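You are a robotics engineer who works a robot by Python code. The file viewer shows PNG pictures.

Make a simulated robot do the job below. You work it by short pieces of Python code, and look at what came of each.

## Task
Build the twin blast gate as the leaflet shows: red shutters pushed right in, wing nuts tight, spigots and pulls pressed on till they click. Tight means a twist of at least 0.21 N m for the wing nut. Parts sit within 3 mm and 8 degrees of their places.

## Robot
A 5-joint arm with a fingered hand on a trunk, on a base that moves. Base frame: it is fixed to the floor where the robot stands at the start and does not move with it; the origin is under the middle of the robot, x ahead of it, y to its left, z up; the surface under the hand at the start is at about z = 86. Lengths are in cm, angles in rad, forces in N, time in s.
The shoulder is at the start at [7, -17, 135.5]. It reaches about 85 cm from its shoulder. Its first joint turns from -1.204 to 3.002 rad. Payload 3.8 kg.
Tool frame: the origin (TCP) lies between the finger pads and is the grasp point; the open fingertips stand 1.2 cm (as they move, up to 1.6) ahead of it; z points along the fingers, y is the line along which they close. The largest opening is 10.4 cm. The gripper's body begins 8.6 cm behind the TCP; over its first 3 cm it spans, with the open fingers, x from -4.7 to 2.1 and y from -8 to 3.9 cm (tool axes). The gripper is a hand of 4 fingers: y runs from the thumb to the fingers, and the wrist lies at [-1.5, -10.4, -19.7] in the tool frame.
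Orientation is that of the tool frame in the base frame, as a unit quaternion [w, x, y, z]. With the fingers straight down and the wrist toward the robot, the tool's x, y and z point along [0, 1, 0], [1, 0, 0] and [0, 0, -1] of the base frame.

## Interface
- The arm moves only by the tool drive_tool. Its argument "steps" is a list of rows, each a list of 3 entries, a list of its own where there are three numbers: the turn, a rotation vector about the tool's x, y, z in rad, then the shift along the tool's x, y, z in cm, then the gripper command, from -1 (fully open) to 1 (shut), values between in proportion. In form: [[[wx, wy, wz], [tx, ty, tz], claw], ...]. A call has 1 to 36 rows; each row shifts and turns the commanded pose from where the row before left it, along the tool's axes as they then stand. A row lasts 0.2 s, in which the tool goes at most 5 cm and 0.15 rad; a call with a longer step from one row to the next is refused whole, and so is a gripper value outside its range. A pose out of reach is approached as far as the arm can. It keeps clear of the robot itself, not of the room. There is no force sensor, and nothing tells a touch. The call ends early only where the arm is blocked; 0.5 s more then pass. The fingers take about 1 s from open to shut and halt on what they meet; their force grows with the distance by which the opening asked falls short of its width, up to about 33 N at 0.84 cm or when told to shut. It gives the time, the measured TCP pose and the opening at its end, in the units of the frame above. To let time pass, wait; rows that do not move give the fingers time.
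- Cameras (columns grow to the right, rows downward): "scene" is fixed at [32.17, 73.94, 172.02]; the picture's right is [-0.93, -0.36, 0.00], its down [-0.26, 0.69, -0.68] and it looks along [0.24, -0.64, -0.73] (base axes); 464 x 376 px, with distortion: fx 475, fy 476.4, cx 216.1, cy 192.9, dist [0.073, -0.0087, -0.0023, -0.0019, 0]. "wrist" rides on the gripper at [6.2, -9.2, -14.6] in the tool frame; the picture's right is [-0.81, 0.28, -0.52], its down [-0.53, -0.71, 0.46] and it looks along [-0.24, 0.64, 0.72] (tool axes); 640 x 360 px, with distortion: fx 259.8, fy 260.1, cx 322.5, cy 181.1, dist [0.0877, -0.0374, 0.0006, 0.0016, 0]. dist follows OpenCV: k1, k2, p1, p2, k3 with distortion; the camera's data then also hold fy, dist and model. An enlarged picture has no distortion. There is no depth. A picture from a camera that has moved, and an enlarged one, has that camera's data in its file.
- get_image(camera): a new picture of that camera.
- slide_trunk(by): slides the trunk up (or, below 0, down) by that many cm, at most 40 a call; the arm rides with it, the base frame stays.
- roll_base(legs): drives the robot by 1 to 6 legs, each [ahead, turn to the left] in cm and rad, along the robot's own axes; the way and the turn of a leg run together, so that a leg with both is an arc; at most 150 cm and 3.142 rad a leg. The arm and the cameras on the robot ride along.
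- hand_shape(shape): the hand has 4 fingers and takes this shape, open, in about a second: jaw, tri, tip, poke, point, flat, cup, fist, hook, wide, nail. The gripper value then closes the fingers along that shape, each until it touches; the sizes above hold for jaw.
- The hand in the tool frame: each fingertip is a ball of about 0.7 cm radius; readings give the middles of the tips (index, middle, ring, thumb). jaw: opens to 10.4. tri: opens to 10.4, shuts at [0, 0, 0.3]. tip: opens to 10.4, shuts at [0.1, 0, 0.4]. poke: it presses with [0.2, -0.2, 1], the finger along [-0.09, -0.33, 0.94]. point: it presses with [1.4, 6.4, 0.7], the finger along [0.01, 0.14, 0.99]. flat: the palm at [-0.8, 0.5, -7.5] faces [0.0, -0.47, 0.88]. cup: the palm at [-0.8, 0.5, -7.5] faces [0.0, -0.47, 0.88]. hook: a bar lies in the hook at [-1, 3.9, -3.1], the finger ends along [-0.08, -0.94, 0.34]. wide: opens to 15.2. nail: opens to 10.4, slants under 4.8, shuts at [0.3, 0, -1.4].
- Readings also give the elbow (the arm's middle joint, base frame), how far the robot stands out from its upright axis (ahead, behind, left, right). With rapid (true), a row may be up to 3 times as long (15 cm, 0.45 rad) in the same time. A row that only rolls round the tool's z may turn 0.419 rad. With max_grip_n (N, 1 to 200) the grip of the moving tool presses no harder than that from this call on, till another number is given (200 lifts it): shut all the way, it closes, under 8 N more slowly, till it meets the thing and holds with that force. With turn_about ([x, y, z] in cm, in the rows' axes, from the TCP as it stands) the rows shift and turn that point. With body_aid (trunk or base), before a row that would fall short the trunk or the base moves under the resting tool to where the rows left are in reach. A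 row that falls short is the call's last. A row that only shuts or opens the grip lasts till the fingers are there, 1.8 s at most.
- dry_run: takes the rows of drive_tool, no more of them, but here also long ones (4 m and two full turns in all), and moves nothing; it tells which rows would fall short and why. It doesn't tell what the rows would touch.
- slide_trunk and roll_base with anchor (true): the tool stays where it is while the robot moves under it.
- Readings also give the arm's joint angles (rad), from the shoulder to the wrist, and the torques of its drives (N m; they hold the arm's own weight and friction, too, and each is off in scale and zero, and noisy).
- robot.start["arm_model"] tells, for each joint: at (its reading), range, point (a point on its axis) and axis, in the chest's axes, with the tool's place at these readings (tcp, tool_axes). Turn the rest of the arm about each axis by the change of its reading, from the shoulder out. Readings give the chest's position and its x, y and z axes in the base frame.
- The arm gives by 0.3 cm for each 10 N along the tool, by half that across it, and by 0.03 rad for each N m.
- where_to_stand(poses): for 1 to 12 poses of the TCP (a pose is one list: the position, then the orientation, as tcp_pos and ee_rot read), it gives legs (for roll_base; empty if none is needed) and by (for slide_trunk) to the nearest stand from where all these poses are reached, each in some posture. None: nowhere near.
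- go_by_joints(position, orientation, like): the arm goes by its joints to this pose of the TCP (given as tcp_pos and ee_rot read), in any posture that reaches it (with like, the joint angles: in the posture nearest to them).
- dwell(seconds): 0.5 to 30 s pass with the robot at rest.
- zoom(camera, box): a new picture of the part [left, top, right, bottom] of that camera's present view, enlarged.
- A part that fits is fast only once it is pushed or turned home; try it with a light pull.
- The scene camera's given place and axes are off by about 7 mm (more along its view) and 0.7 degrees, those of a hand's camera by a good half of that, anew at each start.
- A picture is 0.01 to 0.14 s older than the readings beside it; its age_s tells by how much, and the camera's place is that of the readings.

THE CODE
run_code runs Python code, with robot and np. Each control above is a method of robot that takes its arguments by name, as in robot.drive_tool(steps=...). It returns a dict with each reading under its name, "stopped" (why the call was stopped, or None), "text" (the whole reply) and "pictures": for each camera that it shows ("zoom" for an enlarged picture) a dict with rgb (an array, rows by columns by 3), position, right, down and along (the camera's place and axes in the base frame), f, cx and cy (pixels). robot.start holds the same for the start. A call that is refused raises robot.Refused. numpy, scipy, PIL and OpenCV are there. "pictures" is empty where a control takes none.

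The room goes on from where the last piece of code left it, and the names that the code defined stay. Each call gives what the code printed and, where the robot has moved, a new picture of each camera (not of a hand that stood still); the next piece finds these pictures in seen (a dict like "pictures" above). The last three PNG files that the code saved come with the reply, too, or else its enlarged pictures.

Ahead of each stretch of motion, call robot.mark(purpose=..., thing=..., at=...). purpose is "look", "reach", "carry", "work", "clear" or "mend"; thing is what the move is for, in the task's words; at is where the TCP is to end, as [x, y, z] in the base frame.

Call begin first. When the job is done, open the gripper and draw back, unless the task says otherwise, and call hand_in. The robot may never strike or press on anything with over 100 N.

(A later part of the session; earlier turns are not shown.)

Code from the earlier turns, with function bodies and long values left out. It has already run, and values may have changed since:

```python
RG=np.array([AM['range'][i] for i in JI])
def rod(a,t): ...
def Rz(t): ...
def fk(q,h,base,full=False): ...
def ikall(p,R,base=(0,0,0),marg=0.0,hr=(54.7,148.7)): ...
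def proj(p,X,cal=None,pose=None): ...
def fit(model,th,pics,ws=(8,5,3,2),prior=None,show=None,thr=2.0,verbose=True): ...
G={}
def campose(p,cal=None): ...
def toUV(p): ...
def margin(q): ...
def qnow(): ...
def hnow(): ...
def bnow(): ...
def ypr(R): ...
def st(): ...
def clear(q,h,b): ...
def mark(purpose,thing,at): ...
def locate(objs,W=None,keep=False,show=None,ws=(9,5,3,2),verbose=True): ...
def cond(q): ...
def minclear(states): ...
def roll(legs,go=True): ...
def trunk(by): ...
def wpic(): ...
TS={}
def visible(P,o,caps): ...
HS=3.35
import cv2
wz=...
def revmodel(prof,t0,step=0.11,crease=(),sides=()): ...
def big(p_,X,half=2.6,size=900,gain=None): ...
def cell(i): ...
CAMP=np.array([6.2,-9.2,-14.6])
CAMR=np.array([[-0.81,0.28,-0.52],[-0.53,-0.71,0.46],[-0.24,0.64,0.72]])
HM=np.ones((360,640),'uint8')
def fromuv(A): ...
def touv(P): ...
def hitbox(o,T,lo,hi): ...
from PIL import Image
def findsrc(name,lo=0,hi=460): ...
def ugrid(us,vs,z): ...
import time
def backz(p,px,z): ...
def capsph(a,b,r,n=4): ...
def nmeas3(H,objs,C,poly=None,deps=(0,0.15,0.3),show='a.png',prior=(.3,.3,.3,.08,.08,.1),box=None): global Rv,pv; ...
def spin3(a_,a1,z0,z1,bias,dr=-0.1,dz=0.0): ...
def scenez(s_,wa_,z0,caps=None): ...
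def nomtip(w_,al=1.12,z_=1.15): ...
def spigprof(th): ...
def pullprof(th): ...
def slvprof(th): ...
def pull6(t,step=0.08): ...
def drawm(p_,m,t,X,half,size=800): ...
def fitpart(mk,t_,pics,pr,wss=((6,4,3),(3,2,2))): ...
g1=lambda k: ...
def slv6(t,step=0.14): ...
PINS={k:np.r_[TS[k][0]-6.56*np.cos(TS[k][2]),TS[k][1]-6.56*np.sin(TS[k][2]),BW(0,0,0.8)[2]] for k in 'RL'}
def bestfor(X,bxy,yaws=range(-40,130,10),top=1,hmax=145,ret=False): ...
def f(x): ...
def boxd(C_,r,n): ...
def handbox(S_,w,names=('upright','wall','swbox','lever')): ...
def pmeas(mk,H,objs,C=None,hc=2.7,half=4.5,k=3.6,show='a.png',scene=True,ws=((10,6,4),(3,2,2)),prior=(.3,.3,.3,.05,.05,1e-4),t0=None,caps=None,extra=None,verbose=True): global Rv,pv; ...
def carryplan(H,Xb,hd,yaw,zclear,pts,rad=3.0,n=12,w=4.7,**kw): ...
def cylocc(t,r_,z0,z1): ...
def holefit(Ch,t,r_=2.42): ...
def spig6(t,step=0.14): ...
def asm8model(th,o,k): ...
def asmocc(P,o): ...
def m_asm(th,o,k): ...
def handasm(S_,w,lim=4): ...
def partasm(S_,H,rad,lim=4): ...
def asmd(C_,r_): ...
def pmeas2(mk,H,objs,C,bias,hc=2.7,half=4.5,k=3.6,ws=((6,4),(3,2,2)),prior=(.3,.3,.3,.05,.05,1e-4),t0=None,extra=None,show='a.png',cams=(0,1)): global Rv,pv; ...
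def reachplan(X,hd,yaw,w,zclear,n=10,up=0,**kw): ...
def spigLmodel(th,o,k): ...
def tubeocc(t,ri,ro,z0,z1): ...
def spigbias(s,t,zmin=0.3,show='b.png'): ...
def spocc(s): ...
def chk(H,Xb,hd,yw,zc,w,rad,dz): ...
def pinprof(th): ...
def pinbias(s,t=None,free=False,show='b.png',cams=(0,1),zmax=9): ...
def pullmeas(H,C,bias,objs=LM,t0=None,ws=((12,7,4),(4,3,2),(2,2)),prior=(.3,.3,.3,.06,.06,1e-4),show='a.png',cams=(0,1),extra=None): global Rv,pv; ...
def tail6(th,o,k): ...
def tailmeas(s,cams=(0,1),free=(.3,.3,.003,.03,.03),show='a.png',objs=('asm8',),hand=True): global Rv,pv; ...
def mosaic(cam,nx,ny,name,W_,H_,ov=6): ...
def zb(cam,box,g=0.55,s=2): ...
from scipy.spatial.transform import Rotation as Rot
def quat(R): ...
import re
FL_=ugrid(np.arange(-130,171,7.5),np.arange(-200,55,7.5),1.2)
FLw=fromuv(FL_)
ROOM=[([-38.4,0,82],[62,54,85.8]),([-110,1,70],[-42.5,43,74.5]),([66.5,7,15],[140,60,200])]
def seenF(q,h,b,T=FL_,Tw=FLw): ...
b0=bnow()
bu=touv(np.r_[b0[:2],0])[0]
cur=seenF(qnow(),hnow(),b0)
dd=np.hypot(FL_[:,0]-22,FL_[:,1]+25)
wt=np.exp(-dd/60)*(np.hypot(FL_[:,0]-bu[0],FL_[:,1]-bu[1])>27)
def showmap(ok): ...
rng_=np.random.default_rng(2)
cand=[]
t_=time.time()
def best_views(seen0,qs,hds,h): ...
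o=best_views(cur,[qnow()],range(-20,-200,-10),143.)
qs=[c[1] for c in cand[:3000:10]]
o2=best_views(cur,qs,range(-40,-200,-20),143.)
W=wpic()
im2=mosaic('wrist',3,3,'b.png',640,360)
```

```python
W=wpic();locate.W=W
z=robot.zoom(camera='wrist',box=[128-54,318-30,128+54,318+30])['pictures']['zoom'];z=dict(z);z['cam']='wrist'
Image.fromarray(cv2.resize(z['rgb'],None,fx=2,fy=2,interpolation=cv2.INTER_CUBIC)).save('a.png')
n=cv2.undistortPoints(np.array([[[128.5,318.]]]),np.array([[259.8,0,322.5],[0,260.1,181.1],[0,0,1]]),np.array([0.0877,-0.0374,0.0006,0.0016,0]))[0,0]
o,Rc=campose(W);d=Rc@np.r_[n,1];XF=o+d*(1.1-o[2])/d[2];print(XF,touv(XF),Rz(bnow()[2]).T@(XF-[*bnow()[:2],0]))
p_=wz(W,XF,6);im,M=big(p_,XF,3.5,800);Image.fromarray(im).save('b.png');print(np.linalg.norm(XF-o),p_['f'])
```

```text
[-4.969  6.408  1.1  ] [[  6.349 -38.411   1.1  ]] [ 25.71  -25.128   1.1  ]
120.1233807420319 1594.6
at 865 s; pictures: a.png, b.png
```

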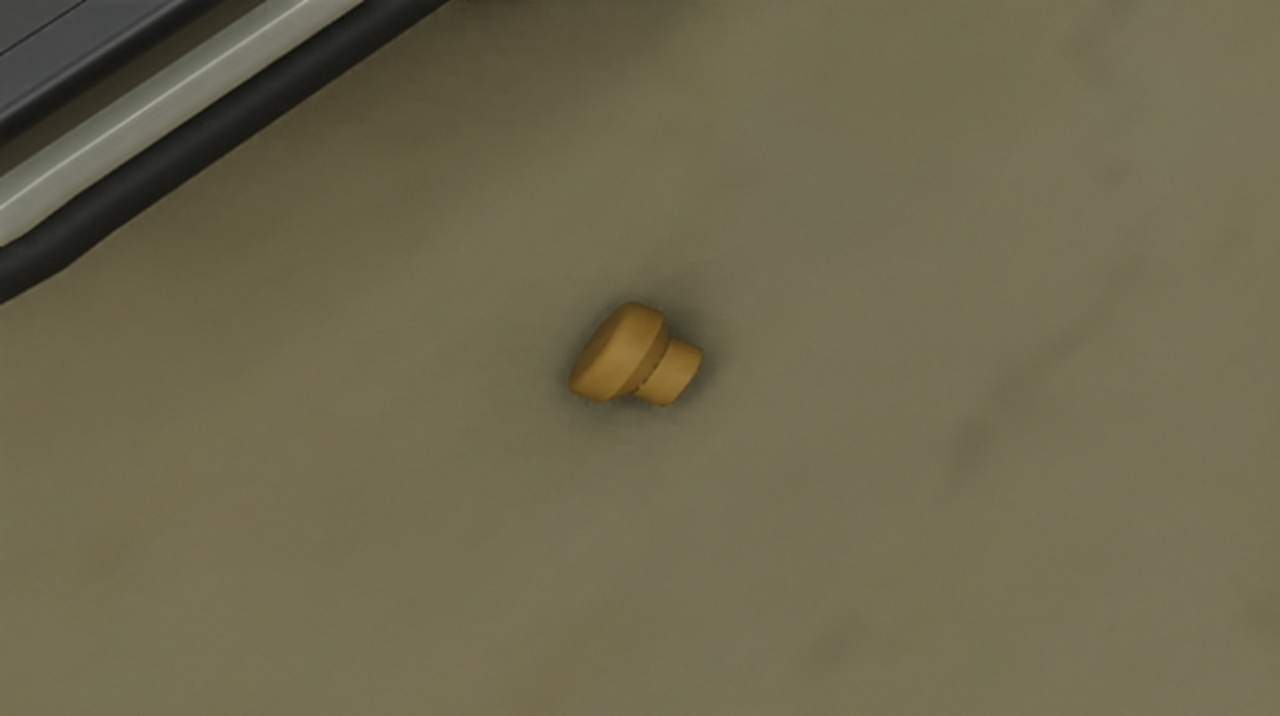

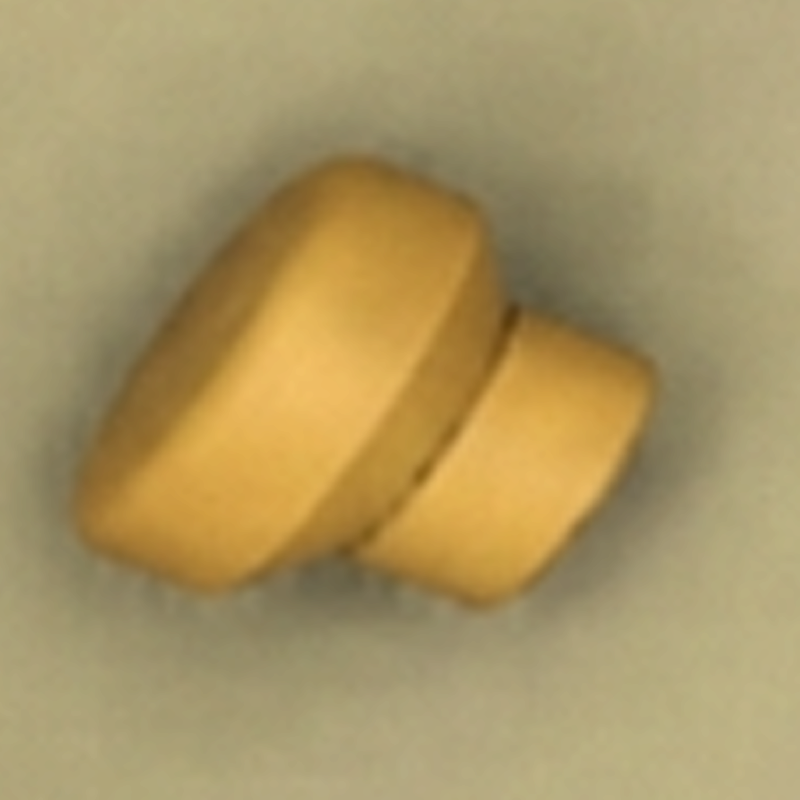

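```python
def axR(az,el):
    z=np.array([np.cos(el)*np.cos(az),np.cos(el)*np.sin(az),np.sin(el)]);x=np.cross([0,0,1],z);x/=np.linalg.norm(x);return np.c_[x,np.cross(z,x),z]
print(findsrc('R6',0,660)[1],findsrc('th6',0,660)[1],findsrc('revsel',0,660)[1])
```

```text
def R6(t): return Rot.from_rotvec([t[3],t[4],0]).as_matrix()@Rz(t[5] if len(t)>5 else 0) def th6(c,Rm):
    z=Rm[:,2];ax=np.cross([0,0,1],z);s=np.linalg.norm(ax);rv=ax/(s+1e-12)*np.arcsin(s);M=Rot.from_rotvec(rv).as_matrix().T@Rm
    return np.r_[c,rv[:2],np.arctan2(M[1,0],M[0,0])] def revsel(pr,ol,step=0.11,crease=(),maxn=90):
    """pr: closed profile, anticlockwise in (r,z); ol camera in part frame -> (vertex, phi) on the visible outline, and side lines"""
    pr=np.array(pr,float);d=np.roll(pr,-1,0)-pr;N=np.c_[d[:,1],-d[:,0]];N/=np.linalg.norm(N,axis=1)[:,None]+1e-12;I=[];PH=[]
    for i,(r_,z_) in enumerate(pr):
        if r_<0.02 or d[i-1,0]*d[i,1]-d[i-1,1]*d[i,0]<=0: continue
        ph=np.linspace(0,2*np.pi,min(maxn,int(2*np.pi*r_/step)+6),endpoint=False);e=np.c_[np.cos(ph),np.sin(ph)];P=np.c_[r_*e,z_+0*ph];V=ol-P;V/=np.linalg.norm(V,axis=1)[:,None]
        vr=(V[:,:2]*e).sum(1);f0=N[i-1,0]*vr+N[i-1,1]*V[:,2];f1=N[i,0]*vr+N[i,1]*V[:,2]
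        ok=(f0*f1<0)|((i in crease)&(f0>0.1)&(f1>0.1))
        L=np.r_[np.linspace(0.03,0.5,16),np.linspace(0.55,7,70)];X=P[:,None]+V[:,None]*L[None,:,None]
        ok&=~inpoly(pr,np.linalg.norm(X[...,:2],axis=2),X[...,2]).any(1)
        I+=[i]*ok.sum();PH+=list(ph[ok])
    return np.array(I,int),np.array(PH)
at 865 s; pictures: none, as the robot has not moved
```

```python
def pullgen(c0,R0,step=0.08):
    m0=revmodel(pullprof,np.zeros(6),step,sides=(2,5));t00=np.zeros(6)
    def m(th,o,k):
        R=R0@Rot.from_rotvec([th[3],th[4],0]).as_matrix();c=np.array(th[:3])
        P,T=m0(t00,R0.T@(o-c0),k);return P@R.T+c,T@R.T
    return m
def pullfit(c,R,pics,prior=(.5,.5,.1,.15,.15),ws=((10,6,4),(4,3,2),(2,2)),caps=None,bias=None,show='a.png',half=2.6,verbose=True):
    c=np.array(c,float)
    for p_ in pics: p_.pop('mask',None)
    B=bias or [np.zeros(3)]*len(pics)
    for w_ in ws:
        m1=pullgen(c,R);t0=np.r_[c,0,0];ms=[]
        for i,p_ in enumerate(pics):
            o=campose(p_)[0];P,T=m1(t0,o,0);Pl=(P-c)@R;ol=R.T@(o-c);k=np.ones(len(P),bool) if caps is None else visible(P,o,caps[i])
            V=ol-Pl;V/=np.linalg.norm(V,axis=1)[:,None];X=Pl[:,None]+V[:,None]*np.linspace(0.15,4,40)[None,:,None]
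            k&=~((np.linalg.norm(X[...,:2],axis=2)<1.2)&(X[...,2]>1.56)&(X[...,2]<2.35)).any(1);ms.append(k)
        def m(th,o,i): P,T=m1(th,o,i);return P[ms[i]]+B[i],T[ms[i]]
        th=fit(m,t0,pics,ws=w_,prior=list(prior),verbose=verbose and w_==ws[-1]);c=th[:3];R=R@Rot.from_rotvec([th[3],th[4],0]).as_matrix()
    if show:
        ims=[]
        for i,(p_,(E,nn,ok)) in enumerate(zip(pics,fit.obs)):
            im,M=big(p_,c+R[:,2]*1.2,half,800);P,_=m(th,campose(p_)[0],i)
            for u_,v_ in proj(p_,P[ok])@M[:,:2].T+M[:,2]: cv2.circle(im,(int(u_),int(v_)),2,(0,255,0),-1)
            ims.append(im)
        Image.fromarray(np.hstack(ims)).save(show)
    if verbose: print('base',c.round(2),'head',(c+R[:,2]*1.9).round(2),'az %.1f el %.1f'%(np.degrees(np.arctan2(R[1,2],R[0,2])),np.degrees(np.arcsin(R[2,2]))))
    return c,R
p_=wz(W,XF,6);im,M=big(p_,XF,3.5,800);Mi=cv2.invertAffineTransform(M)
bk=lambda px,z:backz(p_,Mi@np.r_[px,1],z)
top=bk((205,335),1.4);bot=bk((570,480),0.85);d=top-bot;print(top,bot,np.linalg.norm(d))
for el in (0.0,0.28):
    R0=axR(np.arctan2(d[1],d[0]),el);cP,RP=pullfit(0.5*(top+bot)-R0[:,2]*1.26,R0,[p_],prior=(.5,.5,.3,.1,.15),ws=((6,4),(3,2),(2,2)),show='a.png' if el else 'b.png')
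```

```text
[-4.881  7.63   1.4  ] [-5.174  5.263  0.85 ] 2.447851296755999
fit [-5.247  5.237  1.41  -0.001  0.   ] n 127 med 0.16 inl 0.89
base [-5.25  5.24  1.41] head [-4.97  7.08  1.05] az 81.4 el -10.9
fit [-5.185  5.276  0.669 -0.001  0.   ] n 125 med 0.16 inl 0.91
base [-5.19  5.28  0.67] head [-4.98  7.08  1.23] az 83.5 el 17.1
at 865 s; pictures: b.png, a.png
```

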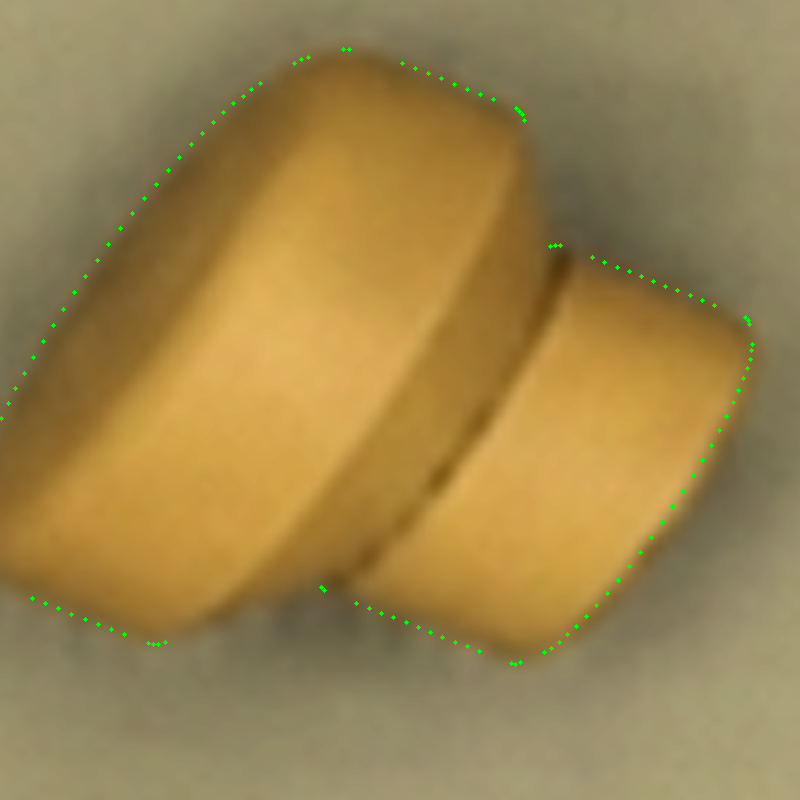

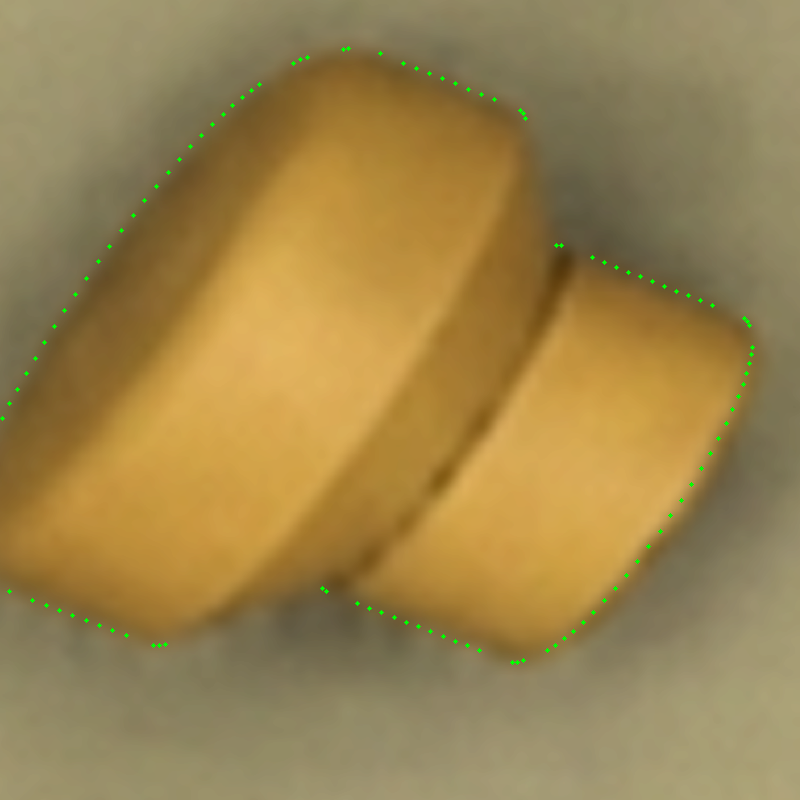

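```python
HP=cP+RP[:,2]*1.9;HP[2]=1.31;azP=np.radians(83.5);elP=np.radians(17)
def Rhold(axis,hint_y,al,flip=1):
    """tool axes with the pull's axis = flip*cos(al)*x - sin(al)*z, y along hint_y"""
    zp=np.array(axis,float);y=np.array(hint_y,float);y-=zp*(y@zp);y/=np.linalg.norm(y);w=np.cross(zp,y)*flip
    x=flip*(np.cos(al)*zp+np.sin(al)*w);z=np.cross(x,y);R=np.c_[x,y,z]
    assert abs((R.T@zp)[2]+np.sin(al))<1e-6,(R.T@zp);return R
TIP=np.array([0.1,0.0,0.4])
XL=np.r_[TS['L'][:2]-6.56*np.array([np.cos(TS['L'][2]),np.sin(TS['L'][2])]),PINS['L'][2]]+Rz(G['ba'])@np.array([-0.39,0.14,0])
res={}
for flip in (1,-1):
  for al in (17,30,40,50):
    best=[]
    for psi in range(-110,80,10):
        f=np.array([np.cos(np.radians(psi)),np.sin(np.radians(psi)),0]);y=np.cross(f,[0,0,1])*flip
        R_=Rhold([0,0,1],y,np.radians(al),flip)
        for uv in ((41.75,-31.4),(55,-33),(41.75,-45),(55,-45),(28,-45),(28,-60),(41.75,-60)):
            for hd in range(-70,50,10):
                b=np.r_[fromuv([*uv,0])[0,:2],np.radians(hd)]
                for q,h in ikall(XL+[0,0,2.4]-R_@TIP,R_,b,marg=0.1,hr=(100,143)):
                    s_,c=cond(q);best.append((6*max(0,0.2-margin(q))/0.2+max(0,s_-0.8)*2+max(0,c-4)*0.4,psi,uv,hd,q,h))
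    best.sort(key=lambda x:x[0]);res[flip,al]=best;print(flip,al,len(best),sum(x[0]<0.3 for x in best),sorted(set(x[1] for x in best if x[0]<0.3)))
    for x in best[:2]: print('    ',round(x[0],2),x[1:4],x[4].round(2),round(x[5],1))
```

```text
1 17 110 22 [-60, -40, -30, 40, 50, 60, 70]
     0.0 (-60, (55, -45), 40) [-0.72  0.78  1.31 -1.71 -2.33] 141.5
     0.0 (-40, (41.75, -60), 40) [-0.66  1.07  1.54 -1.77 -2.55] 131.7
1 30 134 23 [-50, -40, -30, -20, -10, 20, 40, 50, 60, 70]
     0.0 (-50, (55, -45), 30) [-0.78  0.91  1.58 -1.64 -2.56] 140.8
     0.0 (-40, (55, -45), 20) [-0.91  1.17  1.9  -1.69 -2.57] 133.6
1 40 131 14 [-50, -30, 50, 60, 70]
     0.0 (-50, (55, -33), 20) [-0.95  0.92  1.99 -1.78 -2.61] 139.0
     0.0 (-30, (41.75, -45), 30) [-0.87  1.03  2.05 -1.79 -2.74] 136.1
1 50 134 19 [-30, -20, -10, 0, 10, 50, 60, 70]
     0.0 (-10, (41.75, -60), 20) [-0.32  0.97  1.63 -1.29  2.68] 137.4
     0.0 (0, (28, -60), 30) [-0.4   0.99  1.8  -1.42  2.74] 135.9
-1 17 233 74 [-110, -100, -90, -80, -30, -20, -10, 0, 10, 20, 30, 40, 50, 60]
     0.0 (-110, (55, -45), 20) [-0.93  1.4   1.97 -1.8   1.11] 128.3
     0.0 (-110, (41.75, -60), 40) [-0.56  1.16  1.49 -1.68  0.83] 131.1
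-1 30 244 61 [-110, -100, -90, -30, -20, -10, 0, 10, 20, 30, 40, 50]
     0.0 (-110, (41.75, -45), 40) [-0.91  1.07  1.9  -1.76  1.28] 138.1
     0.0 (-110, (41.75, -60), 40) [-0.51  1.05  1.37 -1.44  0.93] 138.5
-1 40 264 48 [-110, -100, -90, -80, -60, -30, -20, -10, 0, 10, 20, 30]
     0.0 (-110, (41.75, -45), 30) [-0.79  1.11  1.99 -1.68  1.21] 137.3
     0.0 (-110, (41.75, -45), 40) [-0.94  1.04  1.83 -1.55  1.41] 142.2
-1 50 287 44 [-110, -100, -90, -70, -60, -50, -40, -30, -20, -10, 0, 10, 20]
     0.0 (-110, (28, -60), 40) [-0.24  0.89  1.41 -1.41  0.92] 142.9
     0.0 (-100, (28, -45), 40) [-0.78  1.07  2.13 -1.69  1.29] 138.0
at 865 s; pictures: none, as the robot has not moved
```

```python
for key in [(1,17),(1,30),(1,40),(1,50),(-1,30),(-1,40)]:
    print(key);seenp=set()
    for x in res[key]:
        if x[0]<0.6 and x[1] not in seenp and -60<=x[1]<=70:
            seenp.add(x[1]);b=np.r_[fromuv([*x[2],0])[0,:2],np.radians(x[3])];print('    ',round(x[0],2),x[1:4],x[4].round(2),round(x[5],1),np.round(cond(x[4]),1),minclear([(x[4],x[5],b)]))
```

```text
(1, 17)
     0.0 (-60, (55, -45), 40) [-0.72  0.78  1.31 -1.71 -2.33] 141.5 [0.2 3.4] (np.float64(24.541011013799494), 'upright')
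     0.0 (-40, (41.75, -60), 40) [-0.66  1.07  1.54 -1.77 -2.55] 131.7 [0.5 3.1] (np.float64(26.78249412086124), 'leaflet')
     0.0 (-30, (41.75, -60), 30) [-0.72  1.3   1.83 -1.78 -2.6 ] 124.8 [0.7 3.2] (np.float64(26.155673282688525), 'leaflet')
     0.0 (40, (55, -33), -10) [-0.45  0.78  1.02  0.83  2.1 ] 142.4 [0.6 2.9] (np.float64(20.036774752937337), 'leaflet')
     0.0 (50, (41.75, -31.4), -10) [-0.65  0.79  1.58  0.53  2.01] 138.0 [0.7 3.3] (np.float64(19.21174876207563), 'leaflet')
     0.0 (60, (41.75, -31.4), -10) [-0.69  0.98  1.63  0.61  2.11] 133.6 [0.7 3.1] (np.float64(18.494722813864165), 'leaflet')
     0.0 (70, (41.75, -31.4), -10) [-0.71  1.14  1.64  0.72  2.18] 129.8 [0.7 3. ] (np.float64(17.919222776745208), 'leaflet')
     0.43 (-50, (55, -45), 40) [-0.97  0.88  1.55 -1.7  -2.22] 137.6 [0.3 3.4] (np.float64(26.825095110700946), 'leaflet')
     0.44 (30, (55, -33), -20) [-0.45  0.78  1.4   0.46  2.1 ] 138.4 [1.  3.4] (np.float64(20.93462717981174), 'leaflet')
(1, 30)
     0.0 (-50, (55, -45), 30) [-0.78  0.91  1.58 -1.64 -2.56] 140.8 [0.4 3.4] (np.float64(26.79130510383025), 'leaflet')
     0.0 (-40, (55, -45), 20) [-0.91  1.17  1.9  -1.69 -2.57] 133.6 [0.4 3.2] (np.float64(26.945905847775023), 'leaflet')
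     0.0 (-30, (41.75, -60), 40) [-0.7   1.03  1.49 -1.48 -2.7 ] 138.2 [0.3 3.3] (np.float64(26.31948497342145), 'leaflet')
     0.0 (-20, (41.75, -60), 30) [-0.78  1.26  1.76 -1.48 -2.73] 131.7 [0.4 3.7] (np.float64(25.599450083703847), 'leaflet')
     0.0 (-10, (28, -60), 40) [-0.83  1.27  1.9  -1.61 -2.69] 130.8 [0.4 3.7] (np.float64(24.795813288235387), 'leaflet')
     0.0 (50, (55, -33), -10) [-0.63  1.01  1.28  0.65  2.08] 139.1 [0.7 2.9] (np.float64(19.5055607785956), 'leaflet')
     0.0 (60, (41.75, -31.4), -10) [-0.75  1.05  1.74  0.36  2.  ] 135.7 [0.8 3.2] (np.float64(18.812816865209392), 'leaflet')
     0.0 (70, (41.75, -31.4), -10) [-0.77  1.22  1.73  0.5   2.06] 132.6 [0.8 3. ] (np.float64(18.261804387114807), 'leaflet')
     0.1 (40, (55, -45), 0) [-0.4   0.89  0.99  0.56  2.13] 142.6 [0.9 3.1] (np.float64(20.304934573483948), 'leaflet')
     0.18 (20, (41.75, -60), -10) [-0.6   2.36  1.96 -0.64 -2.59] 104.5 [0.5 4.4] (np.float64(22.096709238361395), 'leaflet')
     0.45 (30, (28, -60), 0) [-0.6   2.35  2.1  -0.78 -2.6 ] 106.0 [0.3 5.1] (np.float64(21.18054132974003), 'leaflet')
(1, 40)
     0.0 (-50, (55, -33), 20) [-0.95  0.92  1.99 -1.78 -2.61] 139.0 [0.8 3.7] (np.float64(26.636010306929478), 'leaflet')
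     0.0 (-30, (41.75, -45), 30) [-0.87  1.03  2.05 -1.79 -2.74] 136.1 [0.7 3.5] (np.float64(26.33889288687914), 'leaflet')
     0.0 (50, (55, -33), -10) [-0.69  1.07  1.4   0.44  2.01] 140.6 [0.8 2.9] (np.float64(19.704300954597002), 'leaflet')
     0.0 (60, (55, -33), -10) [-0.73  1.21  1.38  0.59  2.05] 137.0 [0.7 2.9] (np.float64(19.05392748667137), 'leaflet')
     0.0 (70, (41.75, -31.4), 0) [-0.83  1.02  1.56  0.46  1.84] 141.9 [0.6 2.9] (np.float64(18.542062482248607), 'leaflet')
     0.38 (30, (41.75, -60), -10) [-0.61  2.35  1.84 -0.37 -2.79] 106.6 [0.9 4.2] (np.float64(21.304984225033323), 'leaflet')
     0.49 (40, (55, -45), 0) [-0.49  0.97  1.17  0.31  2.11] 142.8 [1.  3.3] (np.float64(20.4646913148712), 'leaflet')
     0.5 (0, (28, -60), 40) [-0.9   1.28  1.82 -1.35 -2.81] 135.4 [0.3 5. ] (np.float64(23.977434909887243), 'leaflet')
     0.6 (20, (28, -60), 10) [-0.06  0.8   1.98 -1.15  2.09] 125.2 [1.  4.5] (np.float64(22.245211551965912), 'leaflet')
(1, 50)
     0.0 (-10, (41.75, -60), 20) [-0.32  0.97  1.63 -1.29  2.68] 137.4 [0.5 3.8] (np.float64(24.768941946969328), 'leaflet')
     0.0 (0, (28, -60), 30) [-0.4   0.99  1.8  -1.42  2.74] 135.9 [0.6 3.6] (np.float64(23.93599058444119), 'leaflet')
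     0.0 (60, (55, -33), -10) [-0.78  1.25  1.49  0.38  1.97] 138.9 [0.8 2.9] (np.float64(19.282476770138764), 'leaflet')
     0.0 (70, (55, -33), -10) [-0.82  1.37  1.44  0.55  1.96] 136.2 [0.8 2.9] (np.float64(18.83267646666045), 'leaflet')
     0.06 (-20, (41.75, -60), 20) [-0.21  0.92  1.63 -1.49  2.68] 135.8 [0.8 3.5] (np.float64(25.55036954677563), 'leaflet')
     0.13 (50, (55, -33), -10) [-0.74  1.12  1.52  0.21  1.95] 141.7 [0.9 3. ] (np.float64(19.873967741583908), 'leaflet')
     0.21 (10, (28, -60), 20) [-0.2   0.92  1.91 -1.37  2.35] 130.7 [0.9 4.1] (np.float64(23.075120454126232), 'leaflet')
     0.29 (-30, (55, -45), 0) [-0.32  0.97  2.   -1.66  2.67] 131.3 [0.9 4.2] (np.float64(26.265089428714433), 'leaflet')
     0.43 (20, (28, -60), 20) [-0.29  0.94  1.83 -1.09  2.32] 134.1 [0.8 5.1] (np.float64(22.23081119129547), 'leaflet')
(-1, 30)
     0.0 (-20, (41.75, -31.4), -10) [-0.83  0.99  1.96  0.21 -0.57] 137.4 [0.7 3.6] (np.float64(26.97056034118821), 'leaflet')
     0.0 (-10, (41.75, -31.4), -10) [-0.86  1.15  1.92  0.37 -0.53] 135.8 [0.7 3.3] (np.float64(26.272942246700502), 'leaflet')
     0.0 (0, (41.75, -31.4), -10) [-0.89  1.3   1.87  0.53 -0.51] 134.2 [0.6 3. ] (np.float64(25.482223522678932), 'leaflet')
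     0.0 (10, (41.75, -31.4), -10) [-0.91  1.44  1.81  0.7  -0.51] 132.4 [0.7 2.9] (np.float64(24.64241409609941), 'leaflet')
     0.0 (20, (41.75, -31.4), -10) [-0.92  1.58  1.76  0.86 -0.52] 130.4 [0.8 2.9] (np.float64(23.775194589054678), 'leaflet')
     0.0 (30, (41.75, -45), 10) [-0.86  1.48  1.22  1.29 -0.45] 129.9 [0.7 3.2] (np.float64(22.904301629411833), 'leaflet')
     0.0 (40, (28, -45), 20) [-0.9   1.45  1.42  1.09 -0.5 ] 132.6 [0.6 2.9] (np.float64(22.059544528309335), 'leaflet')
     0.0 (50, (28, -45), 20) [-0.93  1.57  1.37  1.25 -0.53] 129.7 [0.7 3. ] (np.float64(19.87591562835579), 'leaflet')
     0.1 (-30, (41.75, -31.4), -10) [-0.78  0.8   1.98  0.07 -0.64] 139.3 [0.8 4. ] (np.float64(26.38620567100576), 'leaflet')
(-1, 40)
     0.0 (-30, (55, -33), -10) [-0.78  1.1   1.59  0.39 -0.27] 141.9 [0.7 3. ] (np.float64(26.08591846508616), 'leaflet')
     0.0 (-20, (41.75, -31.4), -10) [-0.86  1.17  2.04  0.09 -0.33] 136.7 [0.8 3.6] (np.float64(26.685242154503843), 'leaflet')
     0.0 (-10, (41.75, -31.4), -10) [-0.9   1.32  1.98  0.27 -0.32] 135.8 [0.7 3.2] (np.float64(26.101898438066122), 'leaflet')
     0.0 (0, (41.75, -31.4), -10) [-0.92  1.45  1.91  0.44 -0.33] 134.6 [0.7 3. ] (np.float64(25.338937422913823), 'leaflet')
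     0.0 (10, (41.75, -31.4), -10) [-0.94  1.57  1.85  0.61 -0.35] 133.3 [0.7 2.9] (np.float64(24.53842991736975), 'leaflet')
     0.0 (20, (41.75, -45), 10) [-0.9   1.47  1.32  1.03 -0.3 ] 134.2 [0.7 3. ] (np.float64(23.721052853713356), 'leaflet')
     0.0 (30, (41.75, -45), 10) [-0.94  1.58  1.26  1.2  -0.34] 131.3 [0.7 3.2] (np.float64(22.91425455877714), 'leaflet')
     0.29 (-60, (41.75, -60), 0) [-0.73  2.2   1.94 -0.65  1.26] 116.8 [0.4 4.7] (np.float64(23.945192051358024), 'leaflet')
     0.35 (40, (28, -45), 20) [-0.96  1.56  1.46  0.99 -0.38] 133.8 [0.7 2.9] (np.float64(22.142670335691705), 'leaflet')
     0.59 (-50, (28, -60), 10) [-0.73  2.21  2.07 -0.79  1.27] 117.6 [0.2 5.5] (np.float64(24.698069118148688), 'leaflet')
at 865 s; pictures: none, as the robot has not moved
```

```python
zP=axR(azP,elP)[:,2];yH=np.cross(zP,[0,0,1]);yH/=np.linalg.norm(yH)
def Rpick(al,gam,flip): return Rhold(zP,rod(zP,np.radians(gam))@(yH*flip),np.radians(al),flip)
print(ypr(Rpick(17,0,1)),ypr(Rpick(17,0,-1)),Rpick(35,0,-1).round(2))
out=[];t_=time.time()
for az in range(0,360,15):
    for r_ in (46,54,62):
        bxy=HP[:2]+r_*np.array([np.cos(np.radians(az)),np.sin(np.radians(az))])
        if toUV(bxy)[1]>-34: continue
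        for rel in (-70,-55,-40,-25,-10,5):
            hd=az+180-rel;b=np.r_[bxy,np.radians(hd)]
            for al,gam in ((30,0),(40,0),(35,12),(35,-12)):
                R_=Rpick(al,gam,-1)
                for q,h in ikall(HP-R_@TIP,R_,b,marg=0.1,hr=(56,110)):
                    s_,c=cond(q);out.append((6*max(0,0.2-margin(q))/0.2+max(0,s_-1.0)*2+max(0,c-4.5)*0.4,az,r_,(hd+180)%360-180,al,gam,q,h,b))
print(len(out),time.time()-t_);out.sort(key=lambda x:x[0])
for az in range(0,360,15):
    L=[x for x in out if x[1]==az][:2]
    for x in L: print(round(x[0],2),x[1:6],toUV(x[8]).round(0),x[6].round(2),round(x[7],1),np.round(cond(x[6]),1))
```

```text
[-6.5 -0.   0. ] [173.5   0.   -0. ] [[-0.11 -0.99 -0.03]
 [-0.94  0.11 -0.31]
 [ 0.31 -0.   -0.95]]
24 0.43198251724243164
0.0 (75, 62, -35, 35, 12) [ 69. -42.] [-0.22  0.69  1.35 -1.71  2.61] 56.4 [0.8 3.9]
0.04 (75, 62, -35, 40, 0) [ 69. -42.] [-0.2   0.61  1.13 -1.36  2.77] 63.6 [0.6 4.6]
0.0 (90, 62, -20, 35, 12) [ 66. -58.] [-0.    0.62  1.01 -1.7   2.69] 59.5 [1.  3.9]
0.48 (90, 62, -35, 35, -12) [ 66. -58.] [ 0.17  0.47  0.91 -1.36  2.69] 65.0 [1.  5.7]
0.0 (105, 62, -5, 35, 12) [ 59. -72.] [ 0.28  0.59  0.54 -1.6   2.78] 61.4 [0.9 3.6]
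1.7 (105, 62, -20, 30, 0) [ 59. -72.] [ 0.31  0.5   0.95 -1.8   2.69] 57.2 [1.7 5.1]
2.0 (120, 62, -5, 30, 0) [ 48. -85.] [ 0.58  0.48  0.4  -1.6   2.85] 60.0 [1.2 4.2]
3.1 (135, 46, 10, 40, 0) [ 28. -80.] [ 0.3   0.25  0.56 -1.59 -2.88] 69.6 [0.9 6.1]
1.48 (150, 54, 10, 35, -12) [ 18. -91.] [ 0.68  0.21  0.23 -1.41 -2.83] 65.2 [1.  5.7]
3.45 (150, 46, 10, 35, -12) [ 17. -84.] [ 0.41  0.13  0.52 -1.44 -2.74] 70.6 [ 1.  13.1]
1.34 (195, 46, 25, 35, -12) [-18. -77.] [ 0.76 -0.19  0.3  -1.58 -2.24] 60.0 [1.4 5.8]
at 865 s; pictures: none, as the robot has not moved
```

```python
print(HS.min(),HS.max(),RG)
def floorsearch(flip,opts,rs=(40,46,52,58,64,70,76)):
    out=[]
    for az in range(0,360,10):
        for r_ in rs:
            bxy=HP[:2]+r_*np.array([np.cos(np.radians(az)),np.sin(np.radians(az))])
            if toUV(bxy)[1]>-30: continue
            for rel in range(-100,41,10):
                hd=az+180-rel;b=np.r_[bxy,np.radians(hd)]
                for al,gam in opts:
                    R_=Rpick(al,gam,flip)
                    for q,h in ikall(HP-R_@TIP,R_,b,marg=0.1,hr=(56.5,110)):
                        s_,c=cond(q);out.append((6*max(0,0.2-margin(q))/0.2+max(0,s_-1.0)*2+max(0,c-4.5)*0.4,az,r_,(hd+180)%360-180,al,gam,q,h,b))
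    out.sort(key=lambda x:x[0]);return out
OUT={}
for flip in (-1,1):
    OUT[flip]=out=floorsearch(flip,((20,0),(30,0),(40,0),(30,12),(30,-12)));print(flip,len(out))
    for az in range(0,360,10):
        for x in [x for x in out if x[1]==az][:1]: print('  ',round(x[0],2),x[1:6],toUV(x[8]).round(0),x[6].round(2),round(x[7],1),np.round(cond(x[6]),1))
```

```text
Traceback (most recent call last):
  File "code640", line 1, in <module>
    print(HS.min(),HS.max(),RG)
          ^^^^^^
AttributeError: 'float' object has no attribute 'min'
at 865 s; pictures: none, as the robot has not moved
```

```python
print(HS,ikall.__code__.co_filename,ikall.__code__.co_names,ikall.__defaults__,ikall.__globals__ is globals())
for n in ikall.__code__.co_names:
    v=ikall.__globals__.get(n)
    if isinstance(v,np.ndarray): print(n,v.shape,v.min(),v.max())
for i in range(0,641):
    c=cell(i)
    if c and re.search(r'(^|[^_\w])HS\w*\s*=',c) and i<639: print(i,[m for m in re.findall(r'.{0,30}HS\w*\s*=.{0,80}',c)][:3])
print(RG)
```

```text
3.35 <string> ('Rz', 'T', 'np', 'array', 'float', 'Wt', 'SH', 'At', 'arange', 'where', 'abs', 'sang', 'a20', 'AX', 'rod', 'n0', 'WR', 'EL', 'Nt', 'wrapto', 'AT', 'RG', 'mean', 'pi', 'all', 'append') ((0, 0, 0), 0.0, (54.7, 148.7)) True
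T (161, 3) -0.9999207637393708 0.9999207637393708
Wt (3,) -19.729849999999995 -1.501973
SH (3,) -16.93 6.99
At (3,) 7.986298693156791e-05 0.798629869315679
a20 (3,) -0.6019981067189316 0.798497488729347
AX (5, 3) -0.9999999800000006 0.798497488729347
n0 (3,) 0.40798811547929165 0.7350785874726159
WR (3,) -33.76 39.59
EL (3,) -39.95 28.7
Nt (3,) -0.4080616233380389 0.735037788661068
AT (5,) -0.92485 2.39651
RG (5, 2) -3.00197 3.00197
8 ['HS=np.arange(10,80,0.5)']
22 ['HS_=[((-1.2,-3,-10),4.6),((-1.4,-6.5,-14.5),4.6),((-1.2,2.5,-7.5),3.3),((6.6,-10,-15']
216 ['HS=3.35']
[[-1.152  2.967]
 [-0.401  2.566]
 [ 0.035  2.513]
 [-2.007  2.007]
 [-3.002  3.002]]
at 865 s; pictures: none, as the robot has not moved
```

```python
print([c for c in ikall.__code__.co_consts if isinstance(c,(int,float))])
def floorsearch(flip,opts,rs=(40,46,52,58,64,70,76)):
    out=[]
    for az in range(0,360,10):
        for r_ in rs:
            bxy=HP[:2]+r_*np.array([np.cos(np.radians(az)),np.sin(np.radians(az))])
            if toUV(bxy)[1]>-30: continue
            for rel in range(-100,41,10):
                hd=az+180-rel;b=np.r_[bxy,np.radians(hd)]
                for al,gam in opts:
                    R_=Rpick(al,gam,flip)
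                    for q,h in ikall(HP-R_@TIP,R_,b,marg=0.1,hr=(56.5,110)):
                        s_,c=cond(q);out.append((6*max(0,0.2-margin(q))/0.2+max(0,s_-1.0)*2+max(0,c-4.5)*0.4,az,r_,(hd+180)%360-180,al,gam,q,h,b))
    out.sort(key=lambda x:x[0]);return out
OUT={}
for flip in (-1,1):
    OUT[flip]=out=floorsearch(flip,((20,0),(30,0),(40,0),(30,12),(30,-12)));print(flip,len(out))
    for az in range(0,360,10):
        for x in [x for x in out if x[1]==az][:1]: print('  ',round(x[0],2),x[1:6],toUV(x[8]).round(0),x[6].round(2),round(x[7],1),np.round(cond(x[6]),1))
```

```text
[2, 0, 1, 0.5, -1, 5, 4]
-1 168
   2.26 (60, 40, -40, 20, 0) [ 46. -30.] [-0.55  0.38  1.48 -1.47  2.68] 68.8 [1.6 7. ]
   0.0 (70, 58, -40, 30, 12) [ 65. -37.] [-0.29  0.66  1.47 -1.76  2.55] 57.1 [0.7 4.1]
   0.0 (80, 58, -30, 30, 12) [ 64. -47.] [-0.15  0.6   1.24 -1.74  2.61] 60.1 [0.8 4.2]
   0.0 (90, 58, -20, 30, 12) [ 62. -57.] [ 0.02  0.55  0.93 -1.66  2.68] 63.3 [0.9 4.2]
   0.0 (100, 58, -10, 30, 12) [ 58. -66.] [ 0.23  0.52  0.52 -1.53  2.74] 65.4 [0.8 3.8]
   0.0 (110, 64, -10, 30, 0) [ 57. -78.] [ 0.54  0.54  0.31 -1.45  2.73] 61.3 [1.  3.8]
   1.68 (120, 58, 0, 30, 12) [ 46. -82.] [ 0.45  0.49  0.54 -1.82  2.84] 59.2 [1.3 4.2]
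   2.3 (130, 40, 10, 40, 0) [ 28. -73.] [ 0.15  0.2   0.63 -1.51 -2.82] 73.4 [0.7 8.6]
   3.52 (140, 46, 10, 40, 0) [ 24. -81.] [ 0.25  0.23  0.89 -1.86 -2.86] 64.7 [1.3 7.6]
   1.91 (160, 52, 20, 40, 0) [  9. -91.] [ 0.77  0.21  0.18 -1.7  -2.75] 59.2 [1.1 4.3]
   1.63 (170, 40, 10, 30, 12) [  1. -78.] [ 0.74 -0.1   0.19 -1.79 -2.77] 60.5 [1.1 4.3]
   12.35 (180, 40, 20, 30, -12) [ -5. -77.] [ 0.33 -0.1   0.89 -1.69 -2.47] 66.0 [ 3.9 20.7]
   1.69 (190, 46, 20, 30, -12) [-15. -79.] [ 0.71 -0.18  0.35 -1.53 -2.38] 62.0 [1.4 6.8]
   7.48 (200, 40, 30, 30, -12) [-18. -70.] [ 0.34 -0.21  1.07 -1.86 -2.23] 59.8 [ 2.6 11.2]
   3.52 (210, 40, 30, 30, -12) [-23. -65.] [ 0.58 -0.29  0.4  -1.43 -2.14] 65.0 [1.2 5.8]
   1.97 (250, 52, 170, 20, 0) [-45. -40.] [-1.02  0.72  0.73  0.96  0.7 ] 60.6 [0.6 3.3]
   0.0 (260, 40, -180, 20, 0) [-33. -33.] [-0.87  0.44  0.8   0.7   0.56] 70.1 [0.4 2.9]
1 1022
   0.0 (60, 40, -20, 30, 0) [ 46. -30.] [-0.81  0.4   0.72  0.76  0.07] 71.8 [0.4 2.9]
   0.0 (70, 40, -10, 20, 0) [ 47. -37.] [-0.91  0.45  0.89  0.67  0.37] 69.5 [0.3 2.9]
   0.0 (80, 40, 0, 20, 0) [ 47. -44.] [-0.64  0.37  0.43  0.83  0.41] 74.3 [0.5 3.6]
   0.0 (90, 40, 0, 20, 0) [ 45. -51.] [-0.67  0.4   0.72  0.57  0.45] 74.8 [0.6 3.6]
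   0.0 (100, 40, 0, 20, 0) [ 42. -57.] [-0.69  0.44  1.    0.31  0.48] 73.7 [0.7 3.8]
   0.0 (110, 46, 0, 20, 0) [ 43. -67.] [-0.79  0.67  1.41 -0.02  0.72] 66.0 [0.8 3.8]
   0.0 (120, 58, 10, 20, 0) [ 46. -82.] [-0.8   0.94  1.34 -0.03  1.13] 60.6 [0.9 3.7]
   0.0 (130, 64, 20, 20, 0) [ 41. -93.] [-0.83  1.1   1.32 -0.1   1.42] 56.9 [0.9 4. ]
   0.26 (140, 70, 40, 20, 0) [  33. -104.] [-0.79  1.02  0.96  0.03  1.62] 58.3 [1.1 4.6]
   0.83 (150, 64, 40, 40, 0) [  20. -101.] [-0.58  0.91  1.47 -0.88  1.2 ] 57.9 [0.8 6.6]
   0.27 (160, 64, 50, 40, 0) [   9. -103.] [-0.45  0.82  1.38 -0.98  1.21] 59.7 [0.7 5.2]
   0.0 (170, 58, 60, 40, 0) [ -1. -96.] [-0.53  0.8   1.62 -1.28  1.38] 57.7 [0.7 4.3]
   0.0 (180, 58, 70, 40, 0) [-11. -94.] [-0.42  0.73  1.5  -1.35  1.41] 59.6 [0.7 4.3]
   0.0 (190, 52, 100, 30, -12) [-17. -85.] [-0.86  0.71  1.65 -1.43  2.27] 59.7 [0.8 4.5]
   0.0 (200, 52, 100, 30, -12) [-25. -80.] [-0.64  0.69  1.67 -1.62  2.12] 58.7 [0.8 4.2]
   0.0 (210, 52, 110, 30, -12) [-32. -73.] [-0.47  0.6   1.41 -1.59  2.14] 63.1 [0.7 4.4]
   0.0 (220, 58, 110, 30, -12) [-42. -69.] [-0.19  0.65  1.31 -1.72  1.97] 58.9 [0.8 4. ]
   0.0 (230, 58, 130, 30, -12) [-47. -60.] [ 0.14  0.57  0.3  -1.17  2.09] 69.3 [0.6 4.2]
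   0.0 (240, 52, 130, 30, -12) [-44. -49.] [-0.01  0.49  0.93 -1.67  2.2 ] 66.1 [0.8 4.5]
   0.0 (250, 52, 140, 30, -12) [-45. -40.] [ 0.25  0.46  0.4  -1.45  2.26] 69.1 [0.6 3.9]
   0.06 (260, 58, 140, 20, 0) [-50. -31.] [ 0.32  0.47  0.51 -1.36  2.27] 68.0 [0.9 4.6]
at 865 s; pictures: none, as the robot has not moved
```

```python
def tipsph(w=2.5):
    y=w/2+0.7;S=[];x=0.2
    S+=capsph([0.1,y,0.4],[0.3,y+0.8,-1.25],0.8,3)+capsph([0.3,y+0.8,-1.25],[0.6,y+2.4,-3.6],1.05,3)+capsph([0.6,y+2.4,-3.6],[0.6,2.6,-7.2],1.2,3)
    S+=capsph([0,-y,0.3],[0,-y-0.7,-1.7],0.85,3)+capsph([0,-y-0.7,-1.7],[0,-3.4,-5],1.15,3)+capsph([0,-3.0,-5.2],[-0.3,-3,-8.5],2.0,3)
    for xx in(-2.8,-1.2): S+=capsph([xx,3,-4.2],[xx,2.4,-8],1.4,3)+capsph([xx,3,-4.2],[xx,0,-4],1.3,3)
    S+=[(np.array(c,float),r) for c,r in [((0.2,2,-8.5),2.1),((-2.8,2,-8.5),2.1),((-1.3,-0.5,-10),3.6),((-1.3,-3,-11.5),3.9),((-1.4,-6.5,-14.5),4.3),((6.6,-10,-15.8),3.0),((3,-10,-18),2.5),((-1.5,-10.45,-19.7),5.5)]]
    return np.array([c for c,r in S]),np.array([r for c,r in S])
def floorclear(q,h,b,w=4.5):
    p,R=fk(q,h,b);c_,r_=tipsph(w);C_=c_@R.T+p;d=np.hypot(np.maximum(np.linalg.norm(C_[:,:2]-b[:2],axis=1)-30,0),np.maximum(C_[:,2]-24,0))-r_
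    cl=clear(q,h,b)
    return round(float(d.min()),1),round(float((C_[:,2]-r_).min()),1),round(float((C_[:,2]-r_)[-8:].min()),1),round(float(min(cl.values())),1)
out=floorsearch(1,((55,0),(62,0),(68,0),(62,10),(62,-10)),rs=(46,50,54,58,62,66,70));print(len(out))
for al in (55,62,68):
    n_=0
    for x in out:
        if x[4]==al and x[0]<0.5 and x[1]<=140:
            fc=floorclear(*x[6:9])
            if fc[0]>2 and n_<7: n_+=1;print('  ',round(x[0],2),x[1:6],toUV(x[8]).round(0),x[6].round(2),round(x[7],1),np.round(cond(x[6]),1),fc)
for al in (45,55,62,68):
    print(al)
    for psi in range(30,130,10):
        f=np.array([np.cos(np.radians(psi)),np.sin(np.radians(psi)),0]);R_=Rhold([0,0,1],np.cross(f,[0,0,1]),np.radians(al),1);p=XL+[0,0,2.3]-R_@TIP;o={}
        for w in (2.4,3.8):
            c_,r_=tipsph(w)
            for k,v in asmd(c_@R_.T+p,r_).items(): o[k]=min(o.get(k,9),round(float(v),1))
        print('   ',psi,{k:v for k,v in o.items() if v<1.2})
```

```text
576
   0.0 (70, 46, -40, 55, 0) [ 53. -37.] [-0.51  0.42  0.8   0.57 -0.44] 73.0 [0.5 3.3] (3.2, 0.5, 6.2, 39.2)
   0.0 (70, 46, -50, 55, 0) [ 53. -37.] [-0.76  0.61  1.52  0.15 -0.35] 62.3 [0.7 3.3] (3.2, 0.5, 6.2, 48.2)
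   0.0 (70, 50, -40, 55, 0) [ 57. -37.] [-0.54  0.51  0.89  0.53 -0.34] 70.5 [0.5 3.2] (6.9, 0.5, 6.2, 40.3)
   0.0 (70, 50, -50, 55, 0) [ 57. -37.] [-0.75  0.72  1.5   0.16 -0.25] 60.8 [0.7 3.2] (6.9, 0.5, 6.2, 48.5)
   0.0 (70, 54, -40, 55, 0) [ 61. -37.] [-0.57  0.61  0.94  0.5  -0.25] 67.9 [0.6 3.1] (10.7, 0.5, 6.2, 41.2)
   0.0 (70, 54, -50, 55, 0) [ 61. -37.] [-0.74  0.82  1.48  0.17 -0.14] 58.9 [0.8 3.2] (10.7, 0.5, 6.2, 49.0)
   0.0 (70, 58, -30, 55, 0) [ 65. -37.] [-0.37  0.58  0.29  0.89 -0.19] 69.4 [0.7 3.4] (14.5, 0.5, 6.2, 35.6)
   0.0 (70, 46, -50, 62, 0) [ 53. -37.] [-0.61  0.46  1.21  0.37 -0.57] 67.3 [0.6 3.2] (2.4, 0.5, 5.2, 45.4)
   0.0 (70, 46, -50, 62, -10) [ 53. -37.] [-0.52  0.42  0.98  0.64 -0.49] 68.5 [0.4 3. ] (2.1, 0.1, 3.5, 44.4)
   0.0 (70, 46, -60, 62, -10) [ 53. -37.] [-0.74  0.62  1.65  0.22 -0.39] 56.8 [0.7 3.5] (2.1, 0.1, 3.5, 53.8)
   0.0 (70, 50, -40, 62, 0) [ 57. -37.] [-0.29  0.42  0.37  0.85 -0.54] 73.5 [0.5 3.8] (6.1, 0.5, 5.2, 37.2)
   0.0 (70, 50, -50, 62, 0) [ 57. -37.] [-0.61  0.55  1.24  0.34 -0.48] 65.2 [0.7 3.2] (6.1, 0.5, 5.2, 46.2)
   0.0 (70, 50, -50, 62, 10) [ 57. -37.] [-0.68  0.61  1.46  0.06 -0.54] 63.1 [0.9 3.6] (5.7, 0.0, 5.0, 47.4)
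   0.0 (70, 50, -50, 62, -10) [ 57. -37.] [-0.51  0.5   1.    0.61 -0.41] 66.7 [0.5 3. ] (5.8, 0.1, 3.5, 45.1)
   0.0 (70, 50, -50, 68, 0) [ 57. -37.] [-0.45  0.44  0.92  0.56 -0.65] 69.0 [0.5 3.2] (5.1, 0.5, 3.5, 43.7)
   0.0 (70, 54, -50, 68, 0) [ 61. -37.] [-0.47  0.53  0.99  0.51 -0.56] 66.4 [0.6 3.2] (8.9, 0.5, 3.5, 44.8)
   0.0 (70, 58, -40, 68, 0) [ 65. -37.] [-0.21  0.52  0.25  0.94 -0.51] 69.3 [0.6 3.5] (12.7, 0.5, 3.5, 38.2)
   0.0 (70, 58, -50, 68, 0) [ 65. -37.] [-0.48  0.63  1.05  0.46 -0.47] 63.5 [0.7 3.2] (12.7, 0.5, 3.5, 46.1)
   0.0 (70, 62, -40, 68, 0) [ 69. -36.] [-0.26  0.6   0.38  0.86 -0.43] 66.8 [0.7 3.3] (16.5, 0.5, 3.5, 39.6)
   0.0 (70, 62, -50, 68, 0) [ 69. -36.] [-0.49  0.74  1.09  0.43 -0.36] 60.3 [0.8 3.2] (16.5, 0.5, 3.5, 47.4)
   0.0 (70, 66, -40, 68, 0) [ 73. -36.] [-0.31  0.69  0.48  0.79 -0.33] 63.6 [0.9 3.2] (20.4, 0.5, 3.5, 41.2)
45
    30 {'cover': 0.7, 'bar': 0.8, 'pullR': 0.8}
    40 {'cover': 0.5, 'bar': 0.5, 'pullR': 0.4}
    50 {'cover': 0.4, 'bar': 0.4, 'pullR': 0.4}
    60 {'cover': 0.3, 'bar': 0.4, 'pullR': 0.8}
    70 {'cover': 0.3, 'bar': -0.6, 'spigL': 0.8}
    80 {'cover': 0.3, 'bar': -1.1, 'spigR': 1.1, 'spigL': 0.0}
    90 {'cover': 0.4, 'bar': -1.1, 'spigR': -0.1, 'spigL': -0.5}
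    100 {'cover': 0.5, 'bar': -1.1, 'spigR': -0.7, 'spigL': -0.6}
    110 {'cover': 0.6, 'bar': -0.9, 'nuts': 0.7, 'spigR': -0.7, 'spigL': -0.3}
    120 {'cover': 0.8, 'bar': -1.1, 'nuts': 0.3, 'spigR': -0.4, 'spigL': -0.9}
55
    30 {'cover': 0.7, 'bar': 0.7}
    40 {'cover': 0.5, 'bar': 0.6, 'pullR': 1.1}
    50 {'cover': 0.4, 'bar': 0.7}
    60 {'cover': 0.3, 'bar': 0.7}
    70 {'cover': 0.3, 'bar': -0.0, 'spigL': 0.5}
    80 {'cover': 0.3, 'bar': -0.2, 'spigL': -0.1}
    90 {'cover': 0.4, 'bar': -0.2, 'spigR': 1.1, 'spigL': -0.4}
    100 {'cover': 0.5, 'bar': -0.2, 'nuts': 1.1, 'spigR': 0.8, 'spigL': -0.3}
    110 {'cover': 0.6, 'bar': -0.1, 'nuts': 0.7, 'spigR': 0.9, 'spigL': -0.1}
    120 {'cover': 0.8, 'bar': -0.2, 'nuts': 0.4, 'spigL': -0.9}
62
    30 {'cover': 0.7, 'bar': 0.7}
    40 {'cover': 0.5, 'bar': 0.6}
    50 {'cover': 0.4, 'bar': 0.9}
    60 {'cover': 0.3, 'bar': 1.0, 'spigL': 1.0}
    70 {'cover': 0.3, 'bar': 0.5, 'spigL': 0.3}
    80 {'cover': 0.3, 'bar': 0.4, 'spigL': -0.1}
    90 {'cover': 0.4, 'bar': 0.4, 'spigL': -0.2}
    100 {'cover': 0.5, 'bar': 0.4, 'nuts': 1.0, 'spigL': 0.1}
    110 {'cover': 0.6, 'bar': 0.5, 'nuts': 0.6, 'spigL': -0.1}
    120 {'cover': 0.8, 'bar': 0.4, 'nuts': 0.4, 'spigL': -0.6}
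68
    30 {'cover': 0.7, 'bar': 0.7}
    40 {'cover': 0.5, 'bar': 0.7}
    50 {'cover': 0.4, 'bar': 1.0}
    60 {'cover': 0.3, 'spigL': 0.8}
    70 {'cover': 0.3, 'bar': 1.0, 'spigL': 0.2}
    80 {'cover': 0.3, 'bar': 0.9, 'spigL': -0.0}
    90 {'cover': 0.4, 'bar': 0.9, 'spigL': 0.0}
    100 {'cover': 0.5, 'bar': 0.9, 'nuts': 0.9, 'spigL': 0.4}
    110 {'cover': 0.6, 'bar': 1.0, 'nuts': 0.6, 'spigL': -0.0}
    120 {'cover': 0.8, 'bar': 0.9, 'nuts': 0.5, 'spigL': -0.5}
at 865 s; pictures: none, as the robot has not moved
```

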